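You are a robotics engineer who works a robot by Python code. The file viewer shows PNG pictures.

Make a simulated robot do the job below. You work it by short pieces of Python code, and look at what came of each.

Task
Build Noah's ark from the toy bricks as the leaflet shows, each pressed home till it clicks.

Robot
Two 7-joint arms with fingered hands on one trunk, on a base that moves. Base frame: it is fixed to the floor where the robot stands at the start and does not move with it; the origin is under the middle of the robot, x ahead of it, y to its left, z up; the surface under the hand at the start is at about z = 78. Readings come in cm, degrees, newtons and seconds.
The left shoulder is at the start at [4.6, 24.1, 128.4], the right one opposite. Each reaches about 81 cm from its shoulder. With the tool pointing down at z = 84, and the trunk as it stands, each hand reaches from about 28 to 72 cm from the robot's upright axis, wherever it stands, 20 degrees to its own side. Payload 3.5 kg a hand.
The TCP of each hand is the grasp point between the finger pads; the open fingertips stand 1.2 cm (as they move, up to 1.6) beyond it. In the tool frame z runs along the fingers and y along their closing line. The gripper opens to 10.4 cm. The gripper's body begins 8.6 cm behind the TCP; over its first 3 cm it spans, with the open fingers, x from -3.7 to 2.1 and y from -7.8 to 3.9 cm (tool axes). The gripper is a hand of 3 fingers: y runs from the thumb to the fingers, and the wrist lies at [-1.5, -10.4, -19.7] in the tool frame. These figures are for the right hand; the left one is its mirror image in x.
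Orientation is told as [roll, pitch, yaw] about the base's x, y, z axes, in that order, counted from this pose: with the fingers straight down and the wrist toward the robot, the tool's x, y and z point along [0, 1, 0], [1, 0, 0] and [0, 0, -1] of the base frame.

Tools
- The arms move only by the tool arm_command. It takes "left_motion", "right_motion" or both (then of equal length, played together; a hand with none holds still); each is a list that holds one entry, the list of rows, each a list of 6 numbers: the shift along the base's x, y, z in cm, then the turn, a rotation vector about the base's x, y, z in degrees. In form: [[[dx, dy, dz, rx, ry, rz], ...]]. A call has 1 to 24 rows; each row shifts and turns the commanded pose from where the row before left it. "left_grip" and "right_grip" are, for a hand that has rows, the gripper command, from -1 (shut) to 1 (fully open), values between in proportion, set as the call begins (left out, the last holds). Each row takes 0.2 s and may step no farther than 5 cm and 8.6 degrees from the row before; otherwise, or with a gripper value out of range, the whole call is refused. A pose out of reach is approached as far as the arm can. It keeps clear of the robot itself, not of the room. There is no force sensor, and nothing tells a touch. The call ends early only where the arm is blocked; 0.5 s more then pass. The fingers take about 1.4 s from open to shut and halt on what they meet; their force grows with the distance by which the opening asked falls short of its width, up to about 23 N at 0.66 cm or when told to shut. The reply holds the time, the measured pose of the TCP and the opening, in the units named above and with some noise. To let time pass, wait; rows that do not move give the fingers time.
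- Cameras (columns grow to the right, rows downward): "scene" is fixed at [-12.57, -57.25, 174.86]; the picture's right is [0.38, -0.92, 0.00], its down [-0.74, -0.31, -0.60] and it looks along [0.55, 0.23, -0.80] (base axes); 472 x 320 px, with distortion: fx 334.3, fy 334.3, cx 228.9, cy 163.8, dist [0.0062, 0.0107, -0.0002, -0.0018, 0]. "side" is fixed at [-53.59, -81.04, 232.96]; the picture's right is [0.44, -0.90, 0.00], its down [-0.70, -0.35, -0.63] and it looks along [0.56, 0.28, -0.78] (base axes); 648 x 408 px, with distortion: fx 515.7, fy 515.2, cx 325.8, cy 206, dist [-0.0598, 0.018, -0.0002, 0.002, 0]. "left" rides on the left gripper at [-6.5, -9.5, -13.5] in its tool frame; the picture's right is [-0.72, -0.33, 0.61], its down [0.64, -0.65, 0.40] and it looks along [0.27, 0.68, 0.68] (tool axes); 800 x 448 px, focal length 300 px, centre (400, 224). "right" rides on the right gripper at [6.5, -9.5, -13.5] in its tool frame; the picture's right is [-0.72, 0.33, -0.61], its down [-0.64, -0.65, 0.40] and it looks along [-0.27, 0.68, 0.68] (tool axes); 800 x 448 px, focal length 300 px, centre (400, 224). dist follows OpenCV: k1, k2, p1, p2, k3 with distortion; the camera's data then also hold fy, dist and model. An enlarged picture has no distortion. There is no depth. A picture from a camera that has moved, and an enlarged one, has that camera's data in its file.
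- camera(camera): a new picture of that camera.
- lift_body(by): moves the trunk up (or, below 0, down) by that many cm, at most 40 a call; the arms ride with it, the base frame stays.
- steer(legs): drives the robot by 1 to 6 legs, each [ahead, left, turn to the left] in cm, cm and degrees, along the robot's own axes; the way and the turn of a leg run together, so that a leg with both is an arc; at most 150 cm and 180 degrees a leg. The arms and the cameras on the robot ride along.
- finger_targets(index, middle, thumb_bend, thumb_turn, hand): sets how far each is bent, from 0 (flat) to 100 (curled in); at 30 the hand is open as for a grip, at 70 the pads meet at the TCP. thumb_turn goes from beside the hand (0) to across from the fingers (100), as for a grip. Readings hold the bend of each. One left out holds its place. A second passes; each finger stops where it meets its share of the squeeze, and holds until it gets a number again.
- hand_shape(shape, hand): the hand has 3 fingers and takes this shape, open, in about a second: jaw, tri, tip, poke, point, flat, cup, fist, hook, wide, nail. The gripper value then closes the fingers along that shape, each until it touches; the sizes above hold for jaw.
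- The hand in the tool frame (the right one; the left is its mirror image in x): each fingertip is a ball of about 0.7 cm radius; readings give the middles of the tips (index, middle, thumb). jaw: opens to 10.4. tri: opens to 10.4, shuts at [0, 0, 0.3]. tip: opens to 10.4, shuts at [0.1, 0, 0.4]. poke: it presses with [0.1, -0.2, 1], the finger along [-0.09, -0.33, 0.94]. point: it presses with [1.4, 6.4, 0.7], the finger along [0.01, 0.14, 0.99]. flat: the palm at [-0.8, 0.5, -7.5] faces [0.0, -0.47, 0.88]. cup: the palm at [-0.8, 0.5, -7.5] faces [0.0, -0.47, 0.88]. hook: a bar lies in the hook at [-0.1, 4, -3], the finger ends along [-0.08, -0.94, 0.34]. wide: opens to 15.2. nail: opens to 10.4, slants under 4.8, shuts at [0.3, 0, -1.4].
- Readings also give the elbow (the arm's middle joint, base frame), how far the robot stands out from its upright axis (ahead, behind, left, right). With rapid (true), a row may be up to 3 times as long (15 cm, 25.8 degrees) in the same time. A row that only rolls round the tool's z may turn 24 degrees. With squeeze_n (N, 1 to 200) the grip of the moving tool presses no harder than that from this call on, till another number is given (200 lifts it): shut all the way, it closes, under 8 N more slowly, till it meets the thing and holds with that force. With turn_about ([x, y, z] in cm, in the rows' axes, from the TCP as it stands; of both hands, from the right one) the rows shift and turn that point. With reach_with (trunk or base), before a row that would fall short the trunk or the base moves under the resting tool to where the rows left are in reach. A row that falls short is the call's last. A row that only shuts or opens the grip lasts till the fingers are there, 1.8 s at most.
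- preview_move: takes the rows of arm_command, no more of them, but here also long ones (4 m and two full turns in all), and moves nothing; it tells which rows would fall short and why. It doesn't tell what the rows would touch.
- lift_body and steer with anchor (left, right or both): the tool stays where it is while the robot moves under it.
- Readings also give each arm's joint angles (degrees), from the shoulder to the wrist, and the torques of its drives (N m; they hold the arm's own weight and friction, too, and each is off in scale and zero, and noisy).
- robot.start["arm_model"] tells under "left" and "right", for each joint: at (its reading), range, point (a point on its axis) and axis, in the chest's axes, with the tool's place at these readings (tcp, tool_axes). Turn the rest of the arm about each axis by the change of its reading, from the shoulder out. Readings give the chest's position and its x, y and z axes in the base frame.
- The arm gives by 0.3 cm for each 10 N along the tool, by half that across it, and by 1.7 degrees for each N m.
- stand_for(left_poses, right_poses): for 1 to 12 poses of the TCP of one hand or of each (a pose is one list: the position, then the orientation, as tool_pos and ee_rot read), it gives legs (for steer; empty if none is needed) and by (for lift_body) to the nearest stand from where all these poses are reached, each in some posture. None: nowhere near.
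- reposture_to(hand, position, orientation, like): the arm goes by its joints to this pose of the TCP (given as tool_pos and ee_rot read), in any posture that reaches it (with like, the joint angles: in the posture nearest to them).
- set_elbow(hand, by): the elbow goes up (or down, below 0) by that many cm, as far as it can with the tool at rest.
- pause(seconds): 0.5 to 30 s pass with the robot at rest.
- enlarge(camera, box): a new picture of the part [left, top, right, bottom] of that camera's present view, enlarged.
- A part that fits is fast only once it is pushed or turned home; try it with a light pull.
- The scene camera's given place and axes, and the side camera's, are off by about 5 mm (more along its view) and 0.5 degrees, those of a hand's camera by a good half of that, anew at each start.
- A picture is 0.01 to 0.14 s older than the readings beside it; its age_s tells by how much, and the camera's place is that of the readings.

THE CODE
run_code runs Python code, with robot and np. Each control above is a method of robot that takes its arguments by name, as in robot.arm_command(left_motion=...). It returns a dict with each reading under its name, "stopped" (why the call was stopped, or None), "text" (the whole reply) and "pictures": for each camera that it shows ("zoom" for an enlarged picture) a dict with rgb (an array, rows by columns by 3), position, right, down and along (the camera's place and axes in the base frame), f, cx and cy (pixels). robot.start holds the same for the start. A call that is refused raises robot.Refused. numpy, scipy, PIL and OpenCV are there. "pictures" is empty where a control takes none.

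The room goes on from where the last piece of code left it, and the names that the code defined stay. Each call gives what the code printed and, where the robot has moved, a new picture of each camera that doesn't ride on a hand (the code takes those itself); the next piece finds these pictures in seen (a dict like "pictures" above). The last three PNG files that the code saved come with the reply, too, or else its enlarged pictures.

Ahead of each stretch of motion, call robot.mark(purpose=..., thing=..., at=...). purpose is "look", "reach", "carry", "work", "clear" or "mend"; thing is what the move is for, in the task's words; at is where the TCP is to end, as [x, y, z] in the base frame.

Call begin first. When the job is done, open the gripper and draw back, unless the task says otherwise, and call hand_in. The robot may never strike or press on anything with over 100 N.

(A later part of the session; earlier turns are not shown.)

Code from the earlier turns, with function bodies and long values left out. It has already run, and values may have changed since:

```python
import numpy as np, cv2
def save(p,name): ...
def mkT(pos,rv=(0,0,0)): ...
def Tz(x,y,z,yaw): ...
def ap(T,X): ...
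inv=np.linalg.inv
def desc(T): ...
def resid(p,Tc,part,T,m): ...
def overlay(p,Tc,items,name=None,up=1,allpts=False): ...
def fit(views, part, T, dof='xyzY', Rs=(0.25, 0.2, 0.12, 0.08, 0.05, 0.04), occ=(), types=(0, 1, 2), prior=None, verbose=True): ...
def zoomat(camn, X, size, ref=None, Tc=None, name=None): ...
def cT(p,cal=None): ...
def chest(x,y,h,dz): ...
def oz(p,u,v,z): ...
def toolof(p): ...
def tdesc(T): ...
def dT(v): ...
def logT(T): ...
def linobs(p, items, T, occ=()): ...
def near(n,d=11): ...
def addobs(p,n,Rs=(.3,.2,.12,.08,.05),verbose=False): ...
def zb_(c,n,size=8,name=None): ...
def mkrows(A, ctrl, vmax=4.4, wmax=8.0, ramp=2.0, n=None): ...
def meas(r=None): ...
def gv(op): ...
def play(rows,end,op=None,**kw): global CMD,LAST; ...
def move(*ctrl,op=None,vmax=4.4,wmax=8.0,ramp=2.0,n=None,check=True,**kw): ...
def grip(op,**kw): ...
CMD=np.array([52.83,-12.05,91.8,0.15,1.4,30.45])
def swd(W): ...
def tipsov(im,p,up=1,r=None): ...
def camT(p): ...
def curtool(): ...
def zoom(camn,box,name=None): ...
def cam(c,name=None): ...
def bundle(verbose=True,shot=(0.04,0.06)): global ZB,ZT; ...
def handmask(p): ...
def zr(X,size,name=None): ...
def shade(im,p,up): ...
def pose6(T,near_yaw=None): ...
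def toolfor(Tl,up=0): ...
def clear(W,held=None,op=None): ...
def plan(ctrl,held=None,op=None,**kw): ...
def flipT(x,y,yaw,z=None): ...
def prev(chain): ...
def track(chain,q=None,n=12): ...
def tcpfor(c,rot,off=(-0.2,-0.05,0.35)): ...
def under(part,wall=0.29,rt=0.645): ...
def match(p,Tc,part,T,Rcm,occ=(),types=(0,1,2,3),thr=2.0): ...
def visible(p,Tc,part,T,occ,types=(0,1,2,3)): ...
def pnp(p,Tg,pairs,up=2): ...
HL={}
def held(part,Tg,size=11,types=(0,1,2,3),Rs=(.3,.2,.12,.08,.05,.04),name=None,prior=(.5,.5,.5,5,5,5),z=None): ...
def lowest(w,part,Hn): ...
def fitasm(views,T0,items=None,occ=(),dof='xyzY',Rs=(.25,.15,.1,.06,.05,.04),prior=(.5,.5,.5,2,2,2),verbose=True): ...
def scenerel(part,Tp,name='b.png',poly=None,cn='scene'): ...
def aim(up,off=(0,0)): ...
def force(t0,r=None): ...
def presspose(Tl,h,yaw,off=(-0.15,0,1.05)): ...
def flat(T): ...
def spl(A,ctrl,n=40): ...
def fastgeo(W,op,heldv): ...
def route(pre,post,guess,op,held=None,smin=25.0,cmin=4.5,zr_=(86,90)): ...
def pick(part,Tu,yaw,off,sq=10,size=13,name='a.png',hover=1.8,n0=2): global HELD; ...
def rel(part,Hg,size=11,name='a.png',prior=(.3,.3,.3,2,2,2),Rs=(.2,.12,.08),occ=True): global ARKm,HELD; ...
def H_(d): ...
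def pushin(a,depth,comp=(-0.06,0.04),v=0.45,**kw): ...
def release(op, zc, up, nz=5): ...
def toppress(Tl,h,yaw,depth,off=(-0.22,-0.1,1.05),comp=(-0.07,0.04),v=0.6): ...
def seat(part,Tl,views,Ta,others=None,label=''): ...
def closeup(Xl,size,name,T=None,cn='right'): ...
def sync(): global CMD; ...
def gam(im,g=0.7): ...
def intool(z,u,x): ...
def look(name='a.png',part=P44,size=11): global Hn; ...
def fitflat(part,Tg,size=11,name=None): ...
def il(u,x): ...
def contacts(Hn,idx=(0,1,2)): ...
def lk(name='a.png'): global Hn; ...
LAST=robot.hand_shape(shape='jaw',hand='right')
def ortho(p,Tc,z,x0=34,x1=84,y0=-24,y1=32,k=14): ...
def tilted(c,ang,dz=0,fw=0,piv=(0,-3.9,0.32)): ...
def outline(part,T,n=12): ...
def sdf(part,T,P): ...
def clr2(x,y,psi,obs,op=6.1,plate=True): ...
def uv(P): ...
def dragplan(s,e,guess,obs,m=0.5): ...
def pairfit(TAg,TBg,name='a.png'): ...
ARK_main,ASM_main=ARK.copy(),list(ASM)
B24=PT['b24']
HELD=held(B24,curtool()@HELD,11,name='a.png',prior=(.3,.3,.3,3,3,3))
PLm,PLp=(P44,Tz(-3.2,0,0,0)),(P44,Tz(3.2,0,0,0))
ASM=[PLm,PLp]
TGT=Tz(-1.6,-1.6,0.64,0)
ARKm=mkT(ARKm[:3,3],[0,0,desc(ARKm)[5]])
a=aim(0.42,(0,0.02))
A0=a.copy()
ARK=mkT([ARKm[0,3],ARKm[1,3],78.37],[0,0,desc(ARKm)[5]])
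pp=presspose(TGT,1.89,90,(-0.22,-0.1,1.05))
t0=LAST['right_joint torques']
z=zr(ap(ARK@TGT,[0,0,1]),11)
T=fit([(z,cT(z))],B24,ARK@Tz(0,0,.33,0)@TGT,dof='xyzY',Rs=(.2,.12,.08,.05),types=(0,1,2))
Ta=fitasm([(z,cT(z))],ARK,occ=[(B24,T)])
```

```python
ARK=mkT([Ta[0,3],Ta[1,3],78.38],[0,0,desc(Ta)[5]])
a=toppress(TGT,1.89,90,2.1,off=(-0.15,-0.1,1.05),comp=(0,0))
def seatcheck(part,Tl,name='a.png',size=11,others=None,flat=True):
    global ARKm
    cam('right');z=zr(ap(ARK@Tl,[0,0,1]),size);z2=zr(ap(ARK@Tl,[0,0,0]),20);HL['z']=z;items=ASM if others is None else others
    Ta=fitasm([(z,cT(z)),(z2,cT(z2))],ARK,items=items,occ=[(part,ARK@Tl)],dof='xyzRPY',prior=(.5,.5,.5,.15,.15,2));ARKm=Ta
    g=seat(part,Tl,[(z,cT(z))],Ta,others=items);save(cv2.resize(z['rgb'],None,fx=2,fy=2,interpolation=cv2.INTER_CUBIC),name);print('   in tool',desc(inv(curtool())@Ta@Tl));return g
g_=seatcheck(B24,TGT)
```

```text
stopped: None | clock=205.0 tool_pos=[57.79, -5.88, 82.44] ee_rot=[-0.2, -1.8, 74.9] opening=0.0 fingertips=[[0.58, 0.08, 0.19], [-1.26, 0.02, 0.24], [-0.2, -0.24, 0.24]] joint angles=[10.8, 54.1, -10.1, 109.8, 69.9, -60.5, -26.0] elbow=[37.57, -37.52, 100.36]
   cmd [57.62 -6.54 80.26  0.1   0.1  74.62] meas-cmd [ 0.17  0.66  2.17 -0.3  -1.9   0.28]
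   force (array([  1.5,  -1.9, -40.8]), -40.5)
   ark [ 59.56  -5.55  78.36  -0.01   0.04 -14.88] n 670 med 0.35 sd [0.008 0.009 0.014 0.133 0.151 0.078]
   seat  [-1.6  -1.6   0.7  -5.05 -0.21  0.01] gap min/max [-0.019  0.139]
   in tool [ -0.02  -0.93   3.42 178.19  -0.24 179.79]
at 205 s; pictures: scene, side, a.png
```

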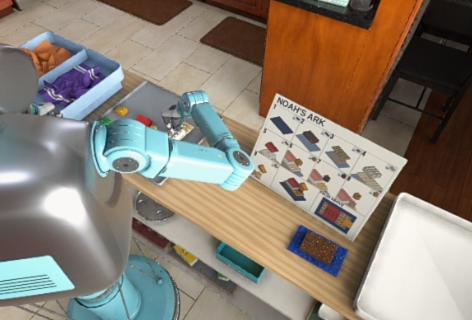

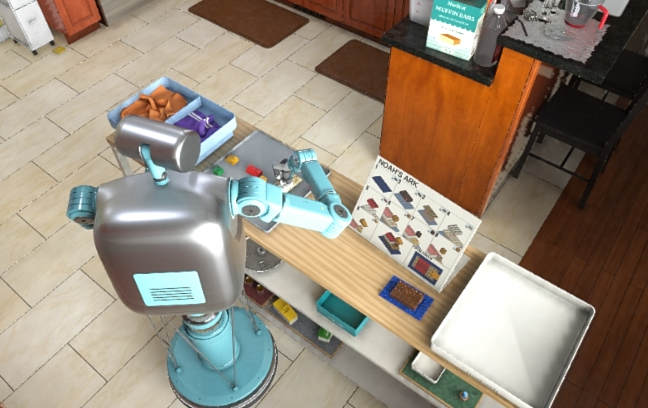

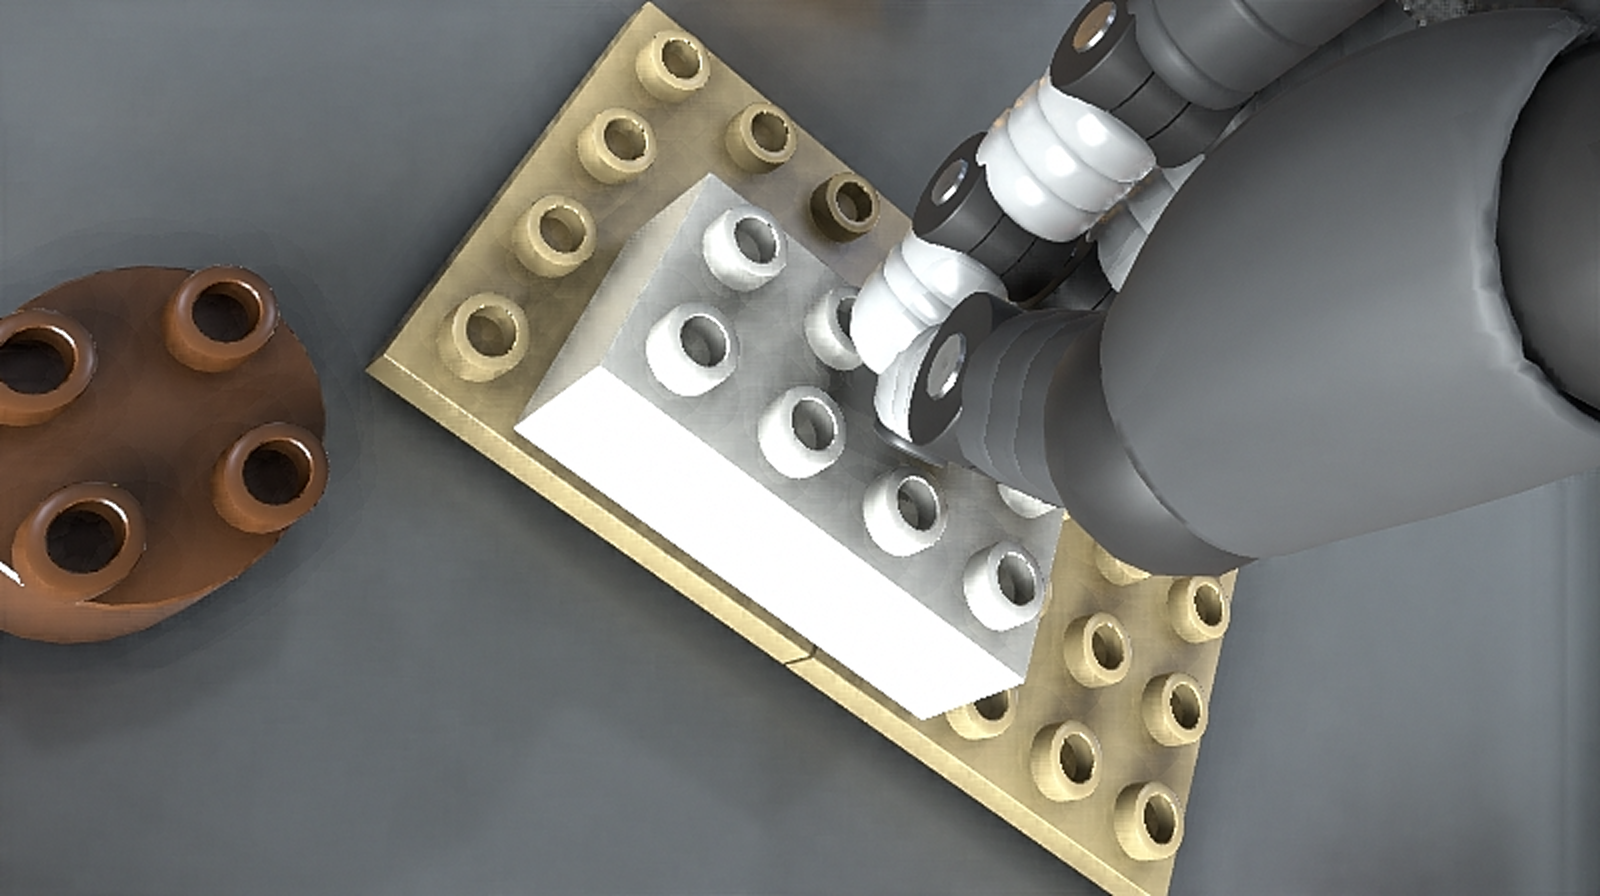

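```python
ARK=mkT([ARKm[0,3],ARKm[1,3],78.38],[0,0,desc(ARKm)[5]])
uy=np.r_[ARK[:2,1],0,0,0,0]
a2=a-0.75*uy
r1,W=mkrows(CMD,[a+[0,0,0.55,0,0,0],a2+[0,0,0.55,0,0,0]],vmax=1.0,ramp=1);r2,W2=mkrows(W[-1],[a2-0.55*uy+[0,0,-1.8,0,0,0]],vmax=0.6,ramp=1)
play(r1+r2,W2[-1]);print(force(t0));g_=seatcheck(B24,TGT)
```

```text
stopped: None | clock=207.1 tool_pos=[57.33, -7.72, 82.18] ee_rot=[-0.7, -0.9, 74.8] opening=0.0 fingertips=[[0.66, 0.42, 0.37], [-1.26, 0.02, 0.24], [-0.12, -0.03, 0.11]] joint angles=[6.8, 55.7, -7.2, 111.2, 70.5, -60.1, -26.7] elbow=[36.76, -38.68, 100.86]
   cmd [57.28 -7.79 80.56  0.1   0.1  74.62] meas-cmd [ 0.05  0.07  1.62 -0.8  -1.    0.18]
(array([  1.7,   0.6, -33.1]), -31.7)
   ark [ 59.81  -4.46  77.    -0.01  -0.03 -12.01] n 273 med 0.55 sd [0.028 0.066 0.092 0.293 0.268 0.15 ]
   seat  [-1.6  -1.6   0.71 -1.23 -1.85  0.02] gap min/max [-0.027  0.162]
   in tool [  0.03   2.04   4.58 179.13  -0.72 176.81]
at 207 s; pictures: scene, side, a.png
```

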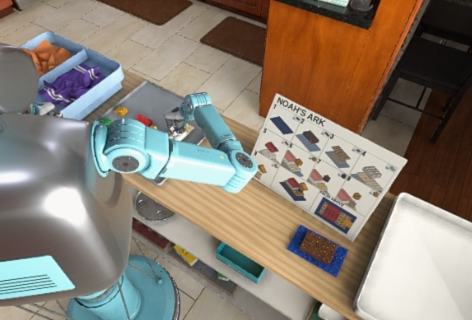

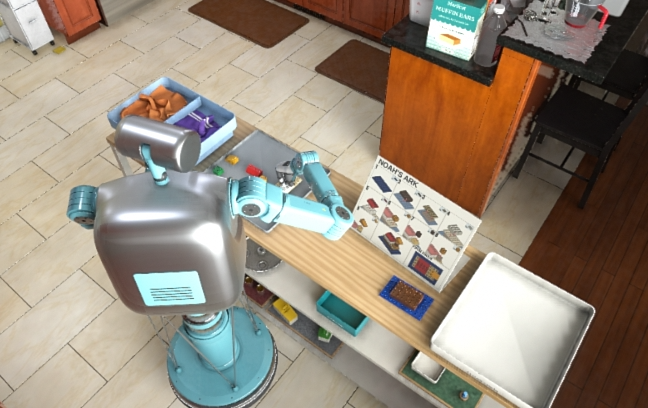

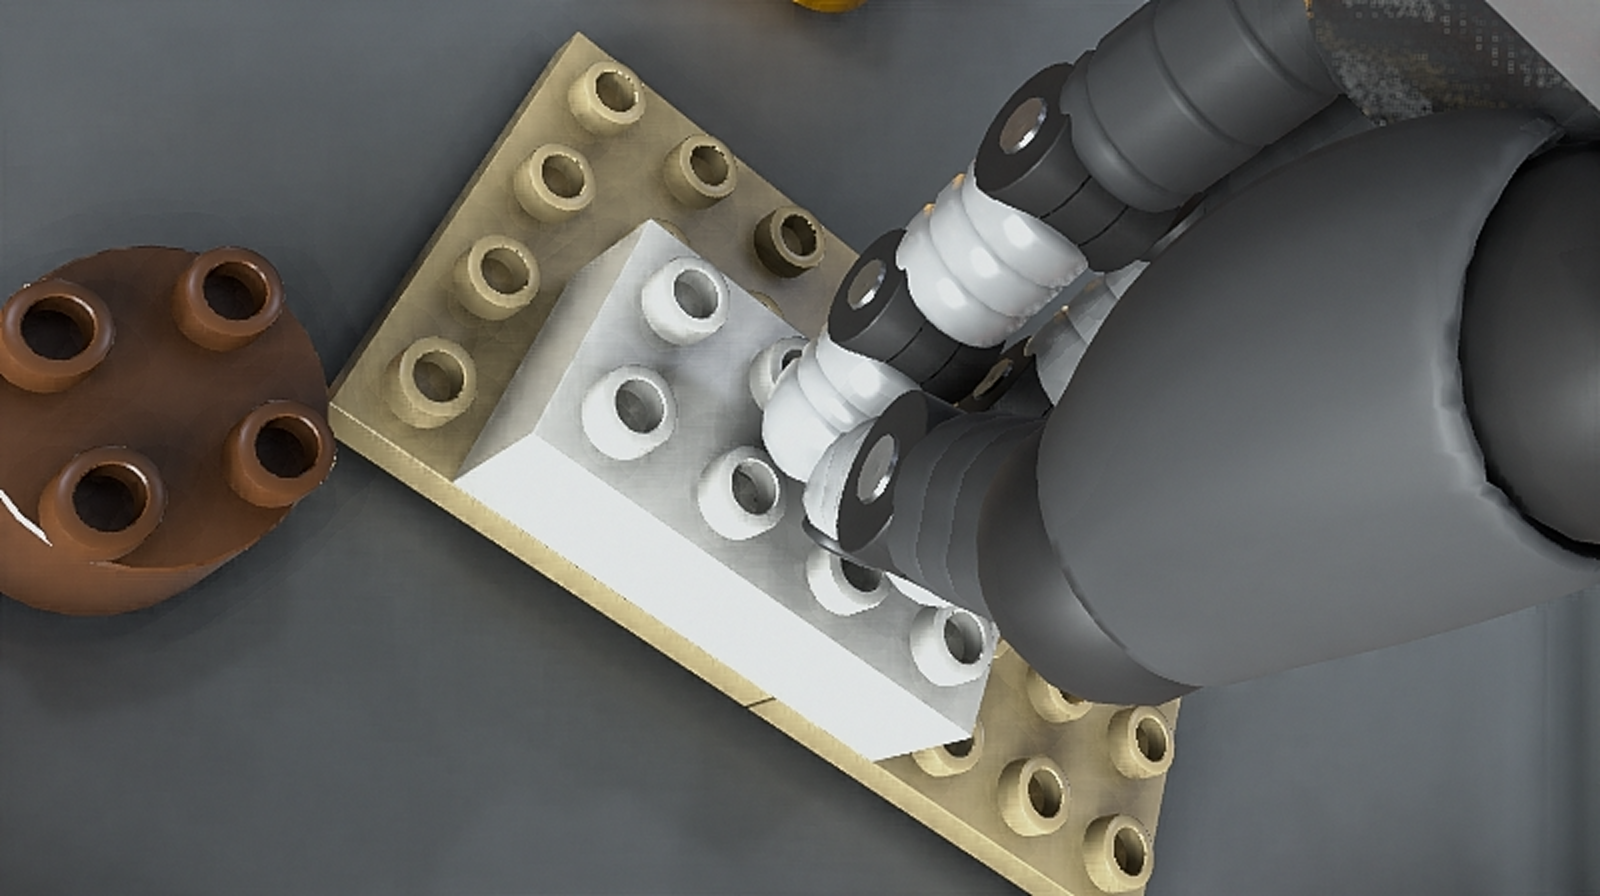

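```python
z=HL['z'];best=None
for s in(-.6,-.9,-1.2):
    T=fitasm([(z,cT(z))],mkT(s*uy[:3])@ARK,items=ASM+[(B24,TGT)],dof='xyY',Rs=(.4,.3,.2,.1,.06))
ARK=mkT([T[0,3],T[1,3],78.38],[0,0,desc(T)[5]]);g_=seatcheck(B24,TGT)
z=HL['z'];save(overlay(z,cT(z),[(q,ARKm@Tl) for q,Tl in ASM+[(B24,TGT)]],None,2),'a.png')
closeup([0.8,-3.2,0.6],3,'b.png')
```

```text
ark [ 59.22  -6.22  78.38   0.     0.   -11.9 ] n 378 med 0.54 sd [0.004 0.006 0.084]
   ark [ 59.22  -6.22  78.38   0.     0.   -11.9 ] n 378 med 0.54 sd [0.004 0.006 0.083]
   ark [ 59.22  -6.22  78.38   0.     0.   -11.9 ] n 378 med 0.54 sd [0.004 0.006 0.082]
   ark [ 59.25  -6.17  78.28   0.05  -0.03 -11.97] n 555 med 0.27 sd [0.008 0.013 0.024 0.151 0.163 0.081]
   seat  [-1.6  -1.6   0.62 -0.57 -0.08  0.  ] gap min/max [-0.035 -0.011]
   in tool [  0.1    0.26   3.27 179.19  -0.72 176.77]
at 207 s; pictures: a.png, b.png
```

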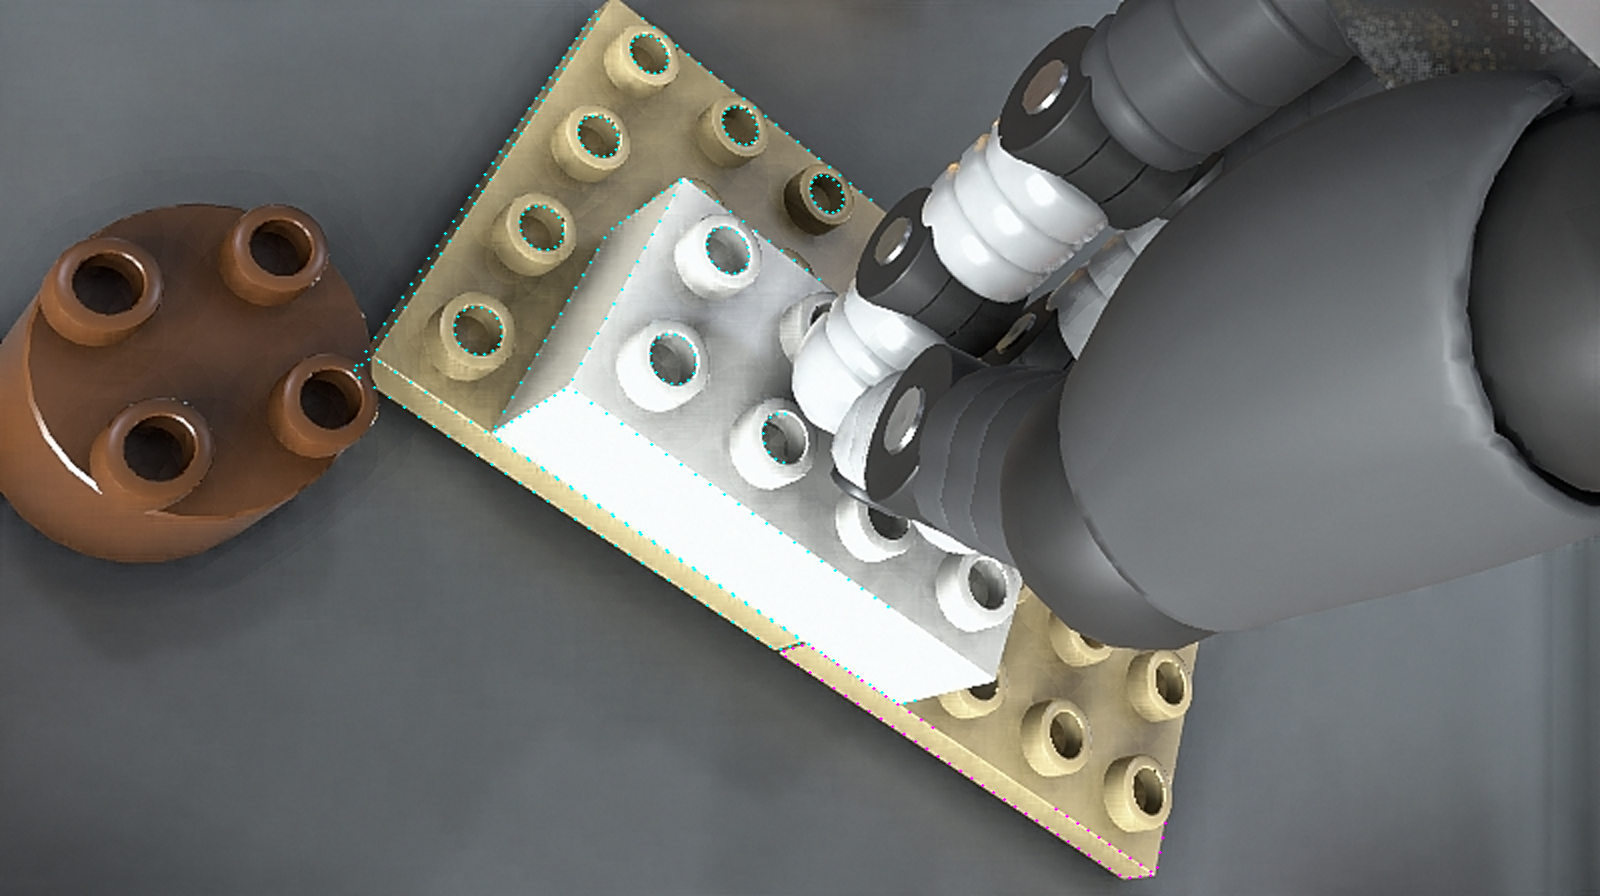

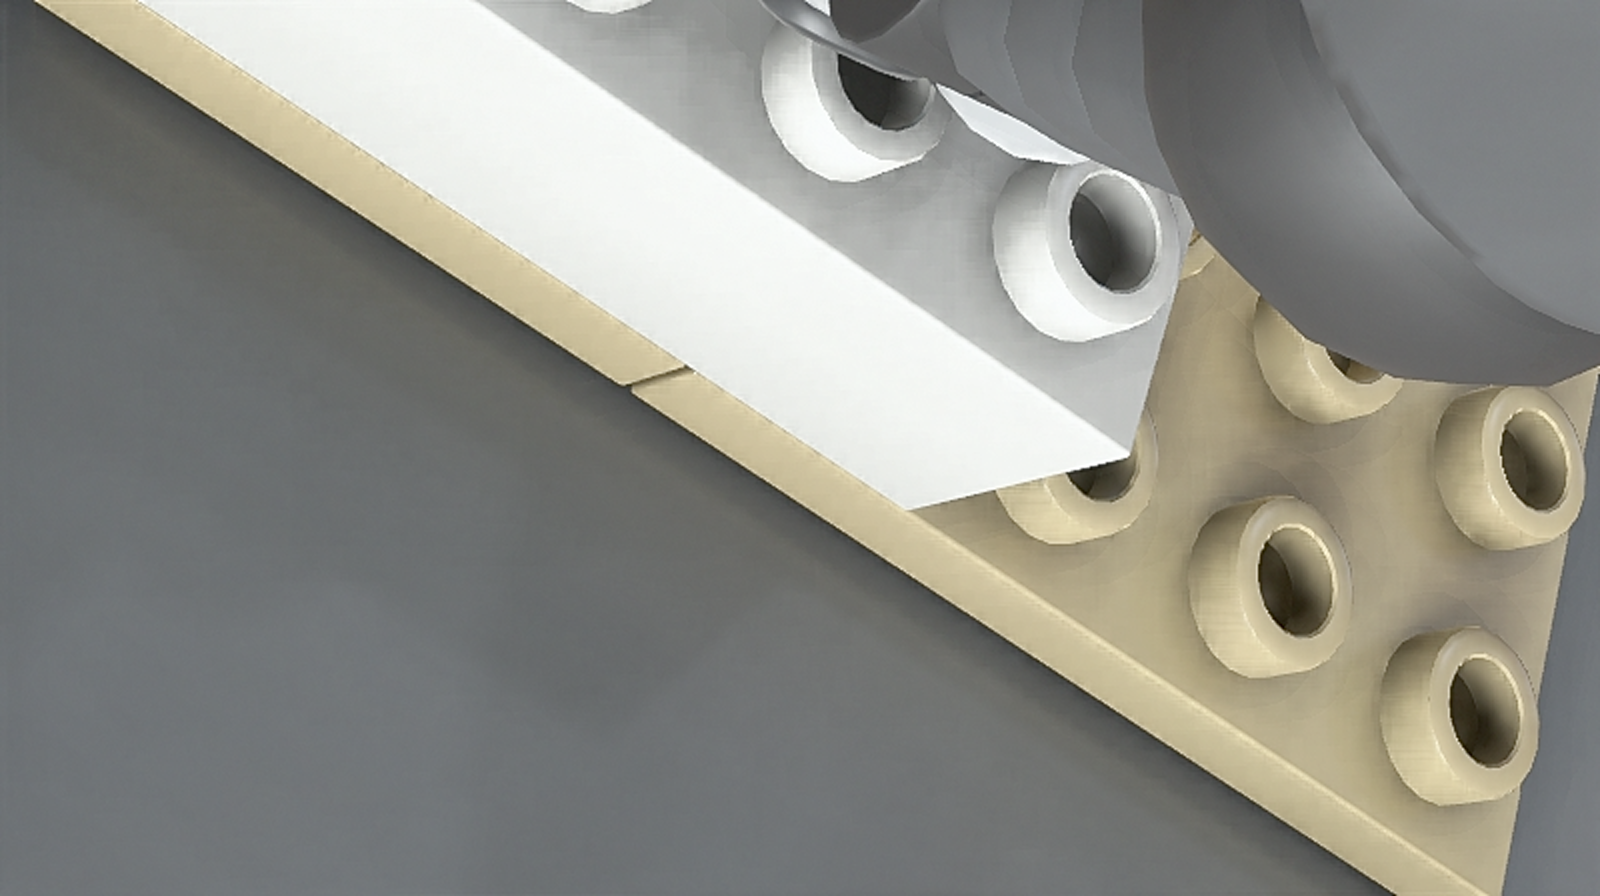

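```python
ARK=mkT([ARKm[0,3],ARKm[1,3],78.35],[0,0,desc(ARKm)[5]]);chi=desc(ARK)[5]
g=tcpfor(ap(ARK,[-0.7,-1.6,0.64]),[0,0,chi+90],(-0.12,-0.1,1.68));print(g)
robot.mark(purpose='reach',thing='white brick with the two tan plates',at=[round(v,1) for v in g[:3]])
u=CMD.copy();u[2]=82.9
move(u,np.r_[g[:2],83.2,g[3:]],vmax=1.3,ramp=1,check=False)
r1,W=mkrows(CMD,[g],vmax=1.2,ramp=1);play([[0.]*6]*3+r1,W[-1],4.8)
DECK=[PLm,PLp,(B24,TGT.copy())]
def deckfit(Tg,name='a.png',dof='xyzRPY',Rs=(.3,.2,.1,.06,.05,.04),occ=()):
    cam('right');z=zr(ap(Tg,[-0.8,-0.8,1]),12);HL['z']=z
    T=fitasm([(z,cT(z))],Tg,items=DECK,dof='xyzY',Rs=Rs[:3],verbose=False,occ=occ);T=fitasm([(z,cT(z))],T,items=DECK,dof=dof,Rs=Rs[2:],prior=(.5,.5,.5,4,4,4),occ=occ)
    if name: save(overlay(z,cT(z),[(q,T@Tl) for q,Tl in DECK],None,2),name)
    print('   deck in tool',desc(inv(curtool())@T));return T
Td=deckfit(ARK)
```

```text
[58.13565478 -7.46443675 80.67        0.          0.         78.03      ]
stopped: None | clock=208.3 tool_pos=[58.18, -7.39, 83.19] ee_rot=[-0.1, -0.1, 78.4] opening=0.0 fingertips=[[0.66, 0.42, 0.37], [-1.26, 0.02, 0.24], [-0.12, -0.03, 0.11]] joint angles=[11.3, 56.3, -8.8, 109.3, 74.3, -63.7, -30.3] elbow=[38.18, -38.1, 101.79]
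   cmd [58.14 -7.46 83.2   0.    0.   78.03] meas-cmd [ 0.04  0.07 -0.01 -0.1  -0.1   0.37]
stopped: None | clock=210.9 tool_pos=[58.12, -7.48, 80.54] ee_rot=[-0.1, 0.0, 78.4] opening=4.72 fingertips=[[0.55, 3.07, 0.43], [-1.08, 3.09, 0.41], [0.01, -3.24, 0.27]] joint angles=[10.4, 54.3, -10.4, 106.2, 73.1, -61.3, -33.3] elbow=[37.61, -37.9, 100.69]
   cmd [58.14 -7.46 80.67  0.    0.   78.03] meas-cmd [-0.02 -0.02 -0.13 -0.1   0.    0.37]
   ark [ 59.38  -6.05  78.32   0.    -0.2  -11.74] n 388 med 0.37 sd [0.008 0.015 0.018 0.119 0.131 0.103]
   deck in tool [  -0.94    1.66    2.22 -180.      0.1  -179.86]
at 211 s; pictures: scene, side, a.png
```

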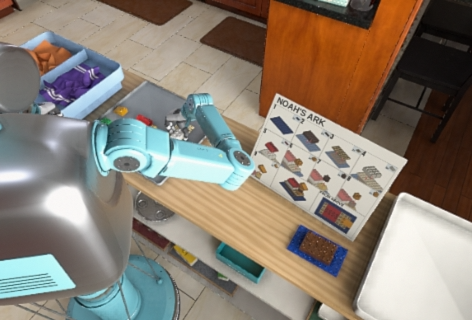

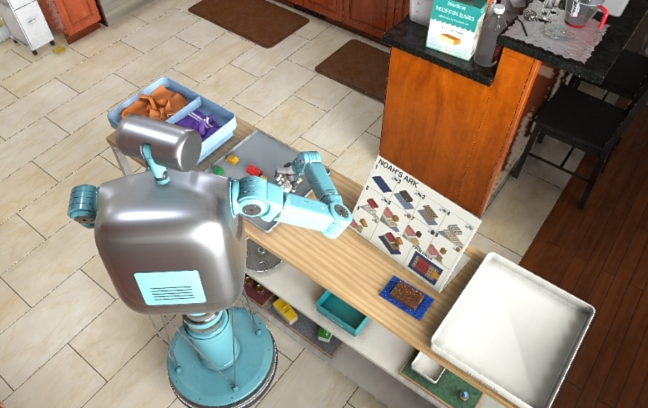

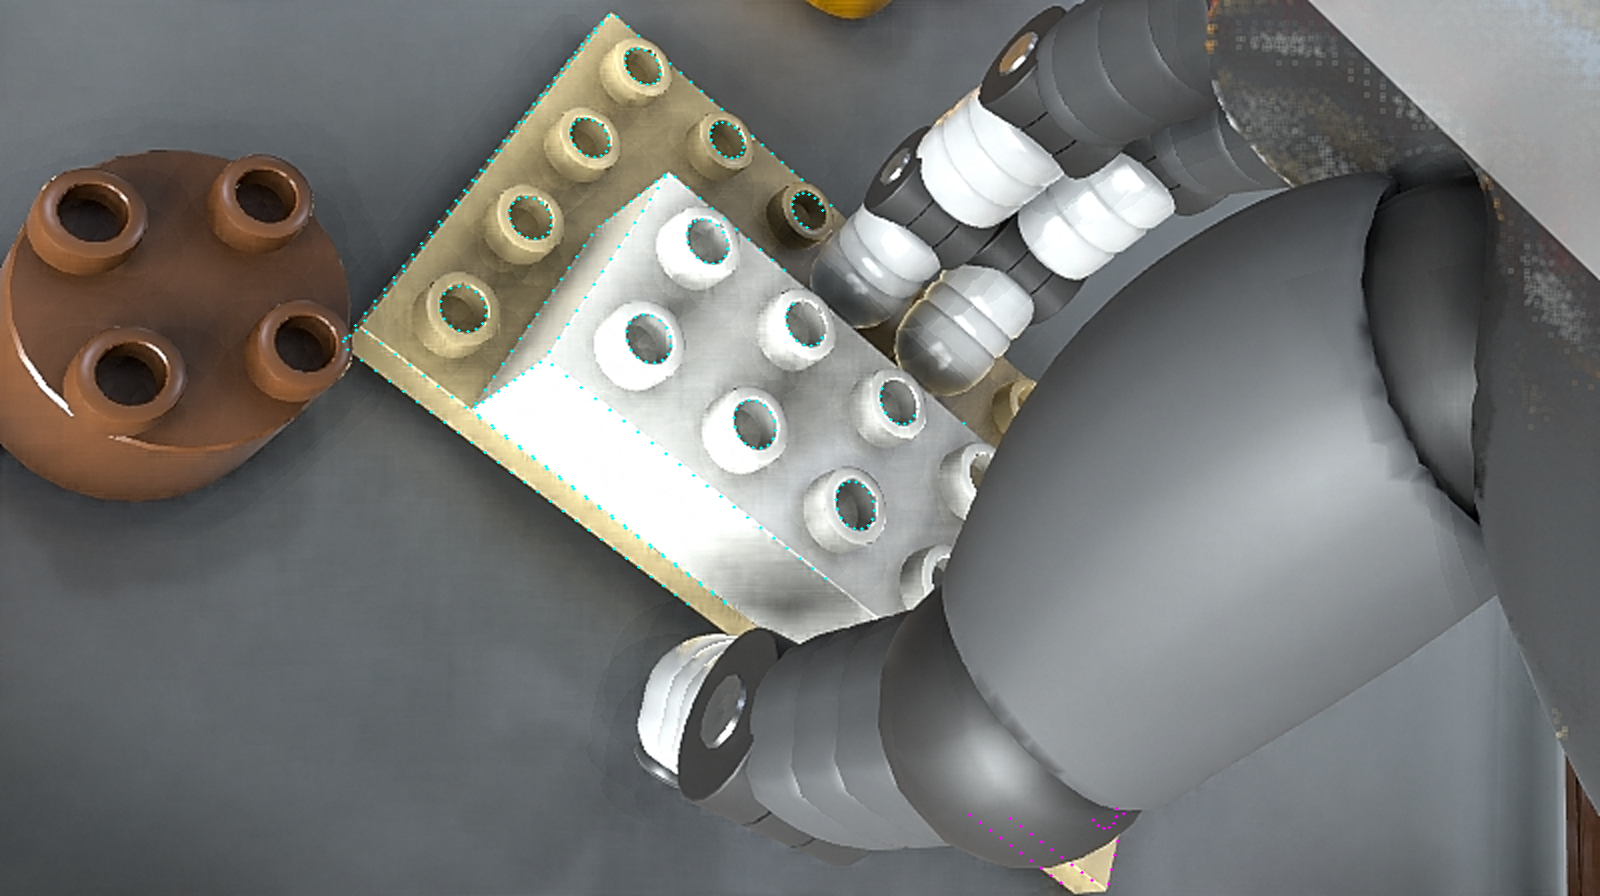

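```python
r1,W=mkrows(CMD,[CMD+[0,0,0.08,0,0,0]],n=1,ramp=.5);play(r1+[[0.]*6]*2,W[-1],0,squeeze_n=10)
robot.mark(purpose='carry',thing='white brick with the two tan plates',at=[34.4,-66.3,82.8])
move(CMD+[0,0,1.6,0,0,0],vmax=1,ramp=1.5)
Td=deckfit(mkT([0,0,1.6])@Td);HD=inv(curtool())@Td
zs=zoomat('scene',[59.6,-5.5,80],14,Tc=cT(cam('scene')));save(cv2.resize(zs['rgb'],None,fx=2,fy=2,interpolation=cv2.INTER_CUBIC),'b.png')
zs=zoomat('side',[59.6,-5.5,80],14,Tc=cT(cam('side')));save(cv2.resize(zs['rgb'],None,fx=2,fy=2,interpolation=cv2.INTER_CUBIC),'c.png')
```

```text
stopped: None | clock=212.7 tool_pos=[58.0, -7.45, 80.66] ee_rot=[-0.1, -0.1, 78.2] opening=2.57 fingertips=[[0.6, 1.84, 0.37], [-1.1, 1.94, 0.36], [0.01, -2.25, 0.25]] joint angles=[10.3, 54.4, -10.3, 106.4, 73.1, -61.3, -33.1] elbow=[37.47, -37.65, 100.48]
   cmd [58.14 -7.46 80.75  0.    0.   78.03] meas-cmd [-0.14  0.01 -0.09 -0.1  -0.1   0.17]
stopped: None | clock=213.8 tool_pos=[58.07, -7.51, 82.27] ee_rot=[-0.2, -0.1, 78.2] opening=2.56 fingertips=[[0.61, 1.8, 0.52], [-1.1, 1.94, 0.36], [-0.08, -2.25, 0.34]] joint angles=[10.8, 55.6, -9.4, 108.2, 73.8, -62.6, -31.4] elbow=[37.66, -38.08, 101.01]
   cmd [58.14 -7.46 82.35  0.    0.   78.03] meas-cmd [-0.07 -0.05 -0.08 -0.2  -0.1   0.17]
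   ark [ 59.19  -6.28  80.25  -1.51   1.07 -11.69] n 208 med 0.67 sd [0.016 0.019 0.026 0.334 0.196 0.137]
   deck in tool [ -0.83   1.43   2.02 178.39  -1.27 179.89]
at 214 s; pictures: scene, side, a.png, b.png, c.png
```

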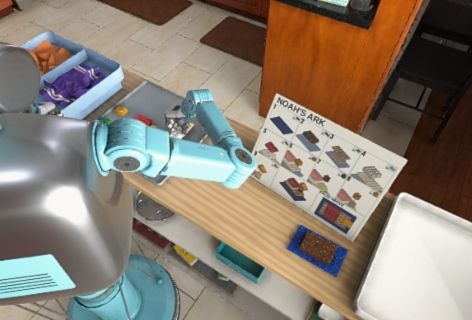

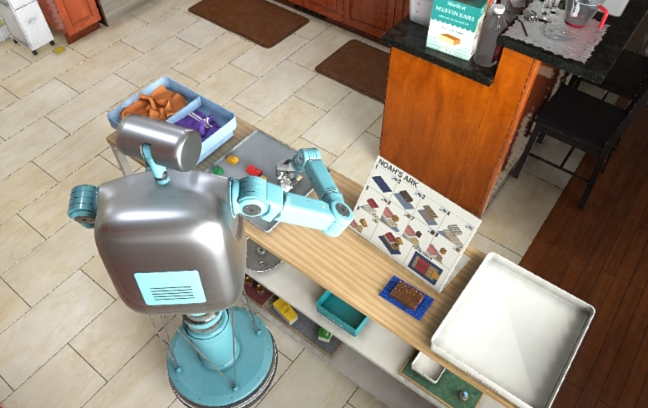

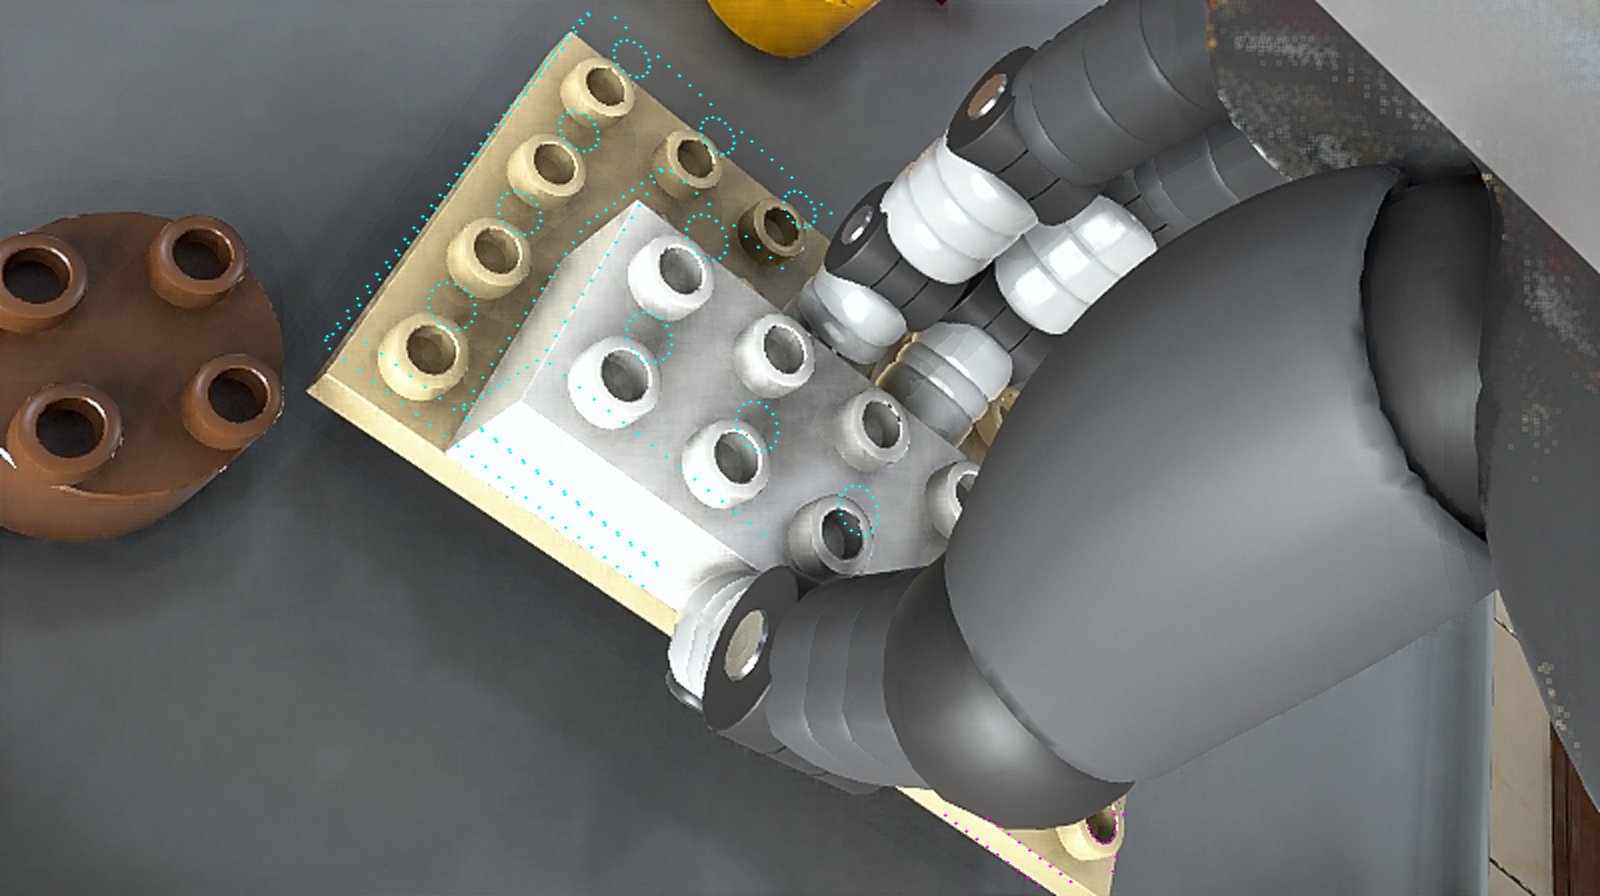

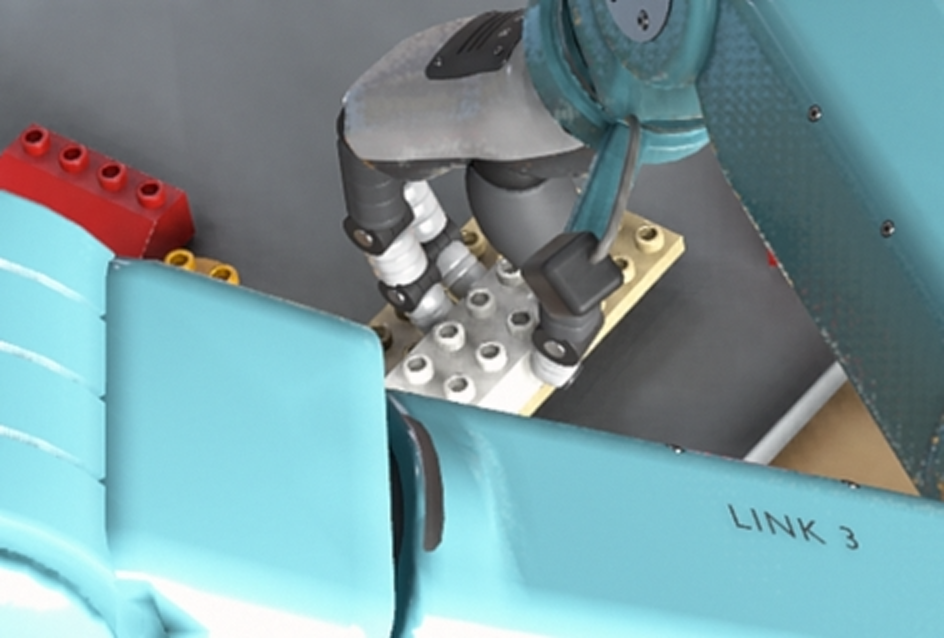

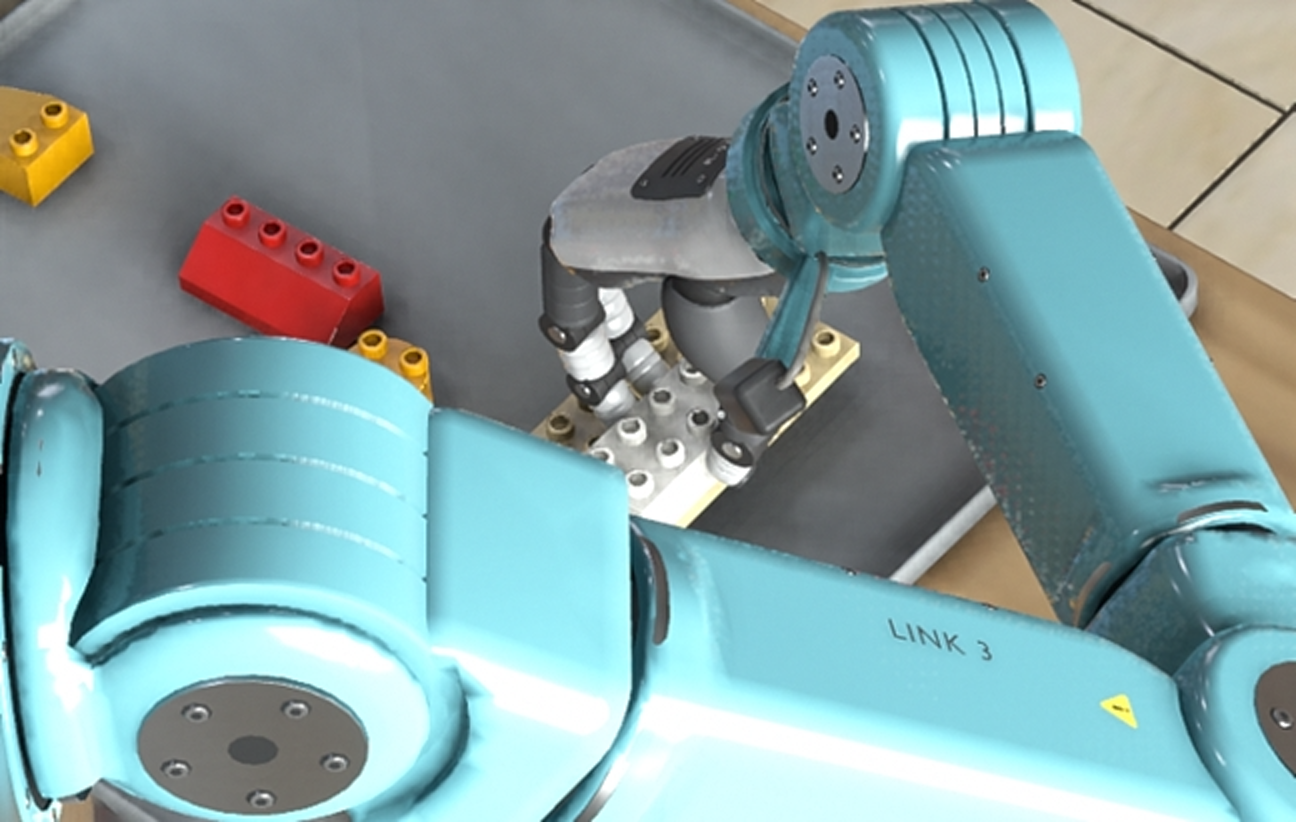

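```python
def score(z,items,T,occ=()):
    n=0
    for i,(q,Tl) in enumerate(items):
        m=match(z,cT(z),q,T@Tl,.04,list(occ)+[(q2,T@T2) for k,(q2,T2) in enumerate(items) if k!=i],(0,1))
        if m is not None and len(m['idx']): n+=(np.abs(resid(z,cT(z),q,T@Tl,m))<0.8).sum()
    return n
def multi(z,items,Tg,steps=((0,0,0),(0,-.35,0),(0,.35,0),(-.35,0,0),(.35,0,0),(0,0,3),(0,0,-3),(0,-.35,3),(0,.35,-3),(0,-.35,-3),(0,.35,3)),occ=(),prior=(.5,.5,.5,4,4,4)):
    res=[]
    for dx,dy,dyaw in steps:
        try:
            T=fitasm([(z,cT(z))],Tg@Tz(dx,dy,0,dyaw),items=items,dof='xyY',Rs=(.25,.15,.1),verbose=False,occ=occ);res.append((score(z,items,T,occ),T))
        except Exception as ex: pass
    res.sort(key=lambda r:-r[0]);T=res[0][1]
    T=fitasm([(z,cT(z))],T,items=items,dof='xyzRPY',Rs=(.12,.08,.06,.05,.04),prior=prior,occ=occ);print('   scores',[int(r[0]) for r in res],score(z,items,T,occ));return T
z=HL['z'];Td=multi(z,DECK,mkT([0,0,1.65])@ARK);HD=inv(curtool())@Td;print(desc(HD))
save(overlay(z,cT(z),[(q,Td@Tl) for q,Tl in DECK],None,2),'a.png')
```

```text
ark [59.28 -6.37 79.93 -0.74 -0.61 -9.5 ] n 356 med 0.3 sd [0.007 0.015 0.021 0.116 0.125 0.086]
   scores [136, 133, 133, 83, 80, 75, 72, 70, 64, 62, 61] 246
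[ -0.94   1.36   2.35 179.17   0.41 177.7 ]
at 214 s; pictures: a.png
```

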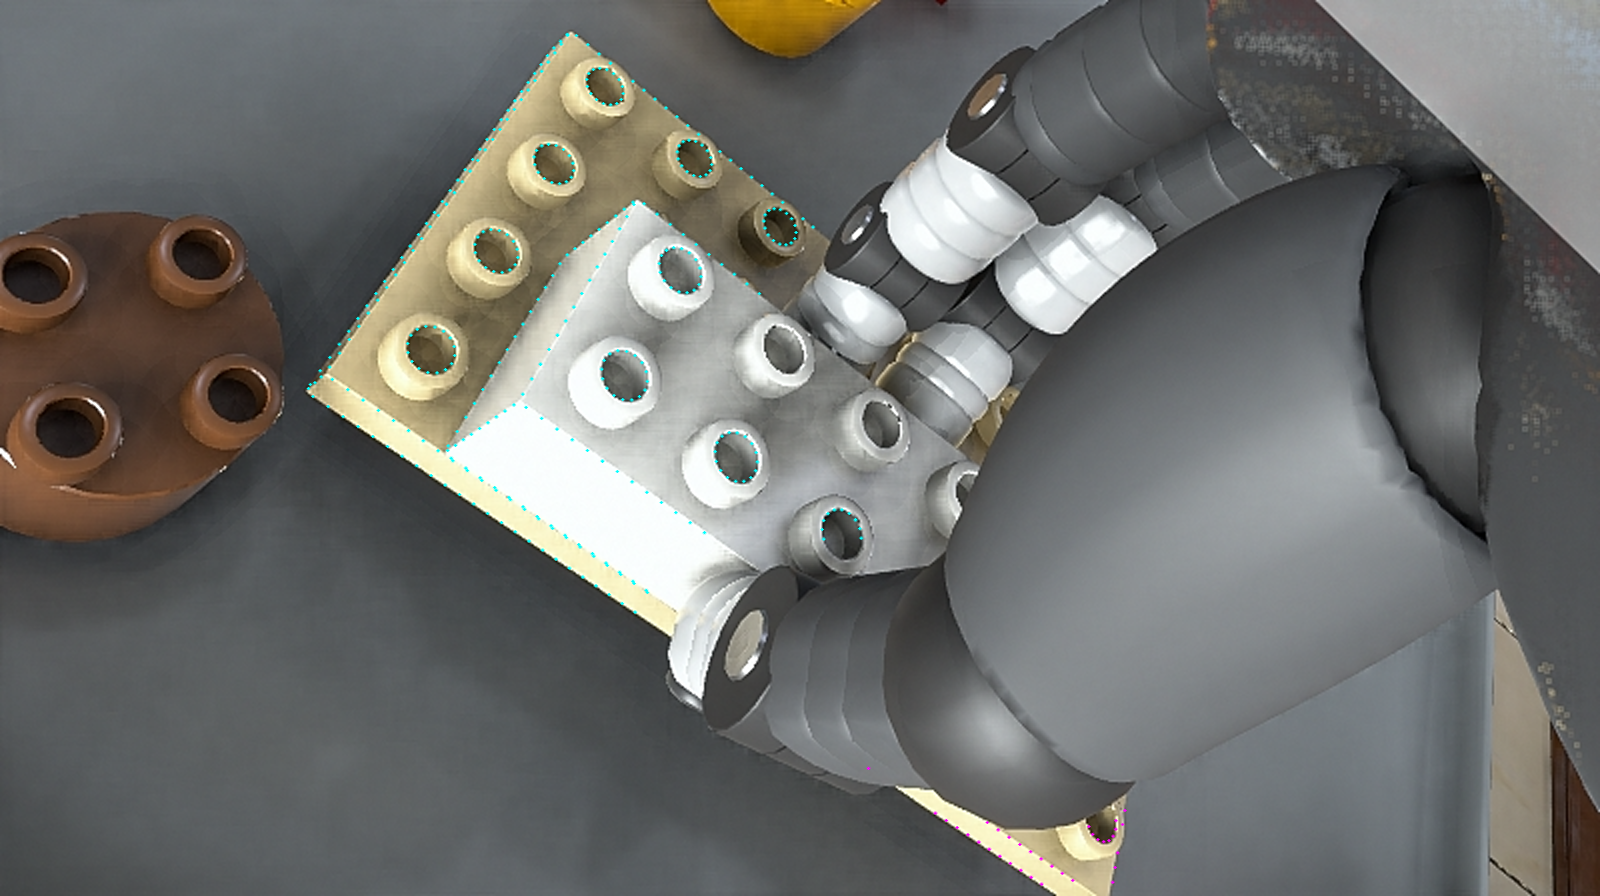

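```python
class DP: pass
DKP=DP();DKP.V=np.array([[x,y,z] for x in(-6.37,0,6.37) for y in(-3.17,3.17) for z in(0,1.0)]);DKP.studs=np.zeros((1,2));DKP.h=2.5
ARK,ASM=ARK_main.copy(),list(ASM_main);TGT=Tz(0,0,2.56,0);HELD=HD
h=toolfor(TGT,1.3);print(np.round(h,2))
ctrl=route([CMD+[0,-0.3,3,0,0,0]],[h+[0,1,2.6,0,0,0],h],[[54,-18,86,40],[47.7,-31.5,86.5,6],[38,-52,86.5,-8]],2.6,held=(DKP,HD))
s_,c_,ok,W=plan(ctrl,held=(DKP,HD),op=2.6);print([np.round(np.r_[w[:2],w[5],lowest(w,DKP,HD)[0]],1).tolist() for w in W])
```

```text
[ 33.15 -65.65  84.22   0.44  -0.81 -12.29]
[[49.8, -20.7, 86.0, 51.2], [41.7, -33.8, 86.5, 27.9], [38.1, -50.2, 86.5, 6.4]]
rows 17 swd min/max 26.4 48.7 at [ 45.  -28.9  86.3   0.    0.   37. ] leaflet 4.6 at [ 43.1 -32.8  86.4   0.    0.   30.6]
every row is in reach
[[58.1, -7.5, 78.0, 79.9], [58.0, -7.8, 77.4, 80.9], [56.5, -10.3, 72.7, 82.4], [54.2, -13.9, 65.3, 83.1], [51.8, -17.6, 58.0, 83.4], [49.5, -21.3, 50.7, 83.6], [47.2, -25.1, 43.7, 83.7], [45.0, -28.9, 37.0, 83.9], [43.1, -32.8, 30.6, 84.0], [41.5, -36.9, 24.4, 84.0], [40.2, -41.1, 18.6, 84.1], [39.1, -45.3, 12.9, 84.1], [37.9, -49.5, 7.4, 84.1], [36.7, -53.7, 1.9, 84.2], [35.4, -57.9, -3.5, 84.2], [34.1, -62.0, -8.6, 83.8], [33.3, -65.0, -11.9, 82.7], [33.2, -65.6, -12.3, 81.9]]
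at 214 s; pictures: scene, side
```

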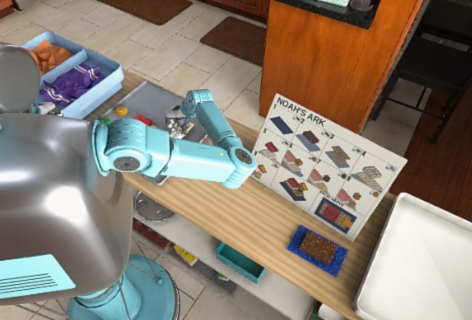

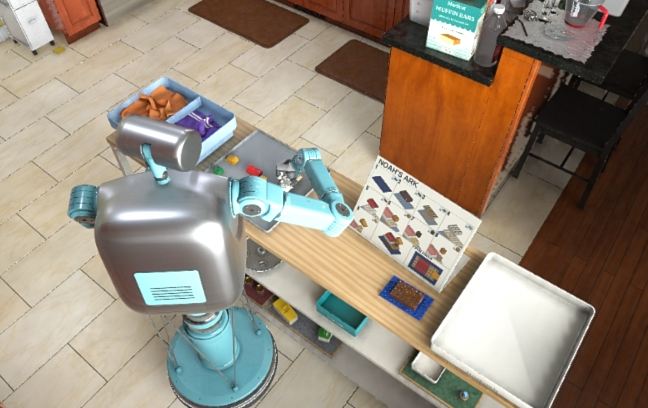

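```python
move(*ctrl,vmax=3.8,wmax=7,ramp=2.5)
def reldeck(name='a.png'):
    global ARKm,HELD
    cam('right');Tt=curtool();Tg=Tt@HELD;z=zr(ap(Tg,[-0.8,-0.8,0.5]),12);z2_=zr(ap(ARK,[-1,0,1.5]),20);HL.update(z=z,z2=z2_)
    Tp=multi(z,DECK,Tg,steps=((0,0,0),(0,-.2,0),(0,.2,0),(0,0,2),(0,0,-2)));oc=[(q,Tp@Tl) for q,Tl in DECK]
    Ta=fitasm([(z,cT(z)),(z2_,cT(z2_))],ARK,occ=oc,dof='xyzRPY',prior=(.5,.5,.5,.15,.15,2))
    HELD=inv(Tt)@Tp;ARKm=Ta;Rl=inv(Ta)@Tp;print('   held',desc(HELD),'\n   REL',desc(Rl))
    save(overlay(z2_,cT(z2_),oc+[(q,Ta@Tl) for q,Tl in ASM],None,2),name);return Rl
Rl=reldeck()
```

```text
stopped: None | clock=218.2 tool_pos=[32.99, -65.84, 84.15] ee_rot=[0.2, -0.9, -11.8] opening=2.37 fingertips=[[0.6, 1.79, 0.39], [-1.17, 1.9, 0.32], [-0.08, -2.25, 0.34]] joint angles=[-48.8, 18.0, 91.4, 78.1, 84.3, -67.5, -47.7] elbow=[8.67, -40.67, 103.34]
   cmd [ 33.15 -65.65  84.22   0.44  -0.81 -12.29] meas-cmd [-0.16 -0.19 -0.07 -0.24 -0.09  0.49]
   ark [ 34.17 -67.05  81.83   0.61   0.12 -99.33] n 370 med 0.35 sd [0.012 0.007 0.017 0.106 0.119 0.063]
   scores [185, 185, 185, 184, 184] 246
   ark [ 34.21 -66.98  77.92  -0.18   0.09 -99.7 ] n 1130 med 0.28 sd [0.005 0.004 0.011 0.097 0.096 0.036]
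   held [ -0.95   1.36   2.34 179.7    0.04 177.53] 
   REL [ 0.07 -0.04  3.9   0.79  0.03  0.37]
at 218 s; pictures: scene, side, a.png
```

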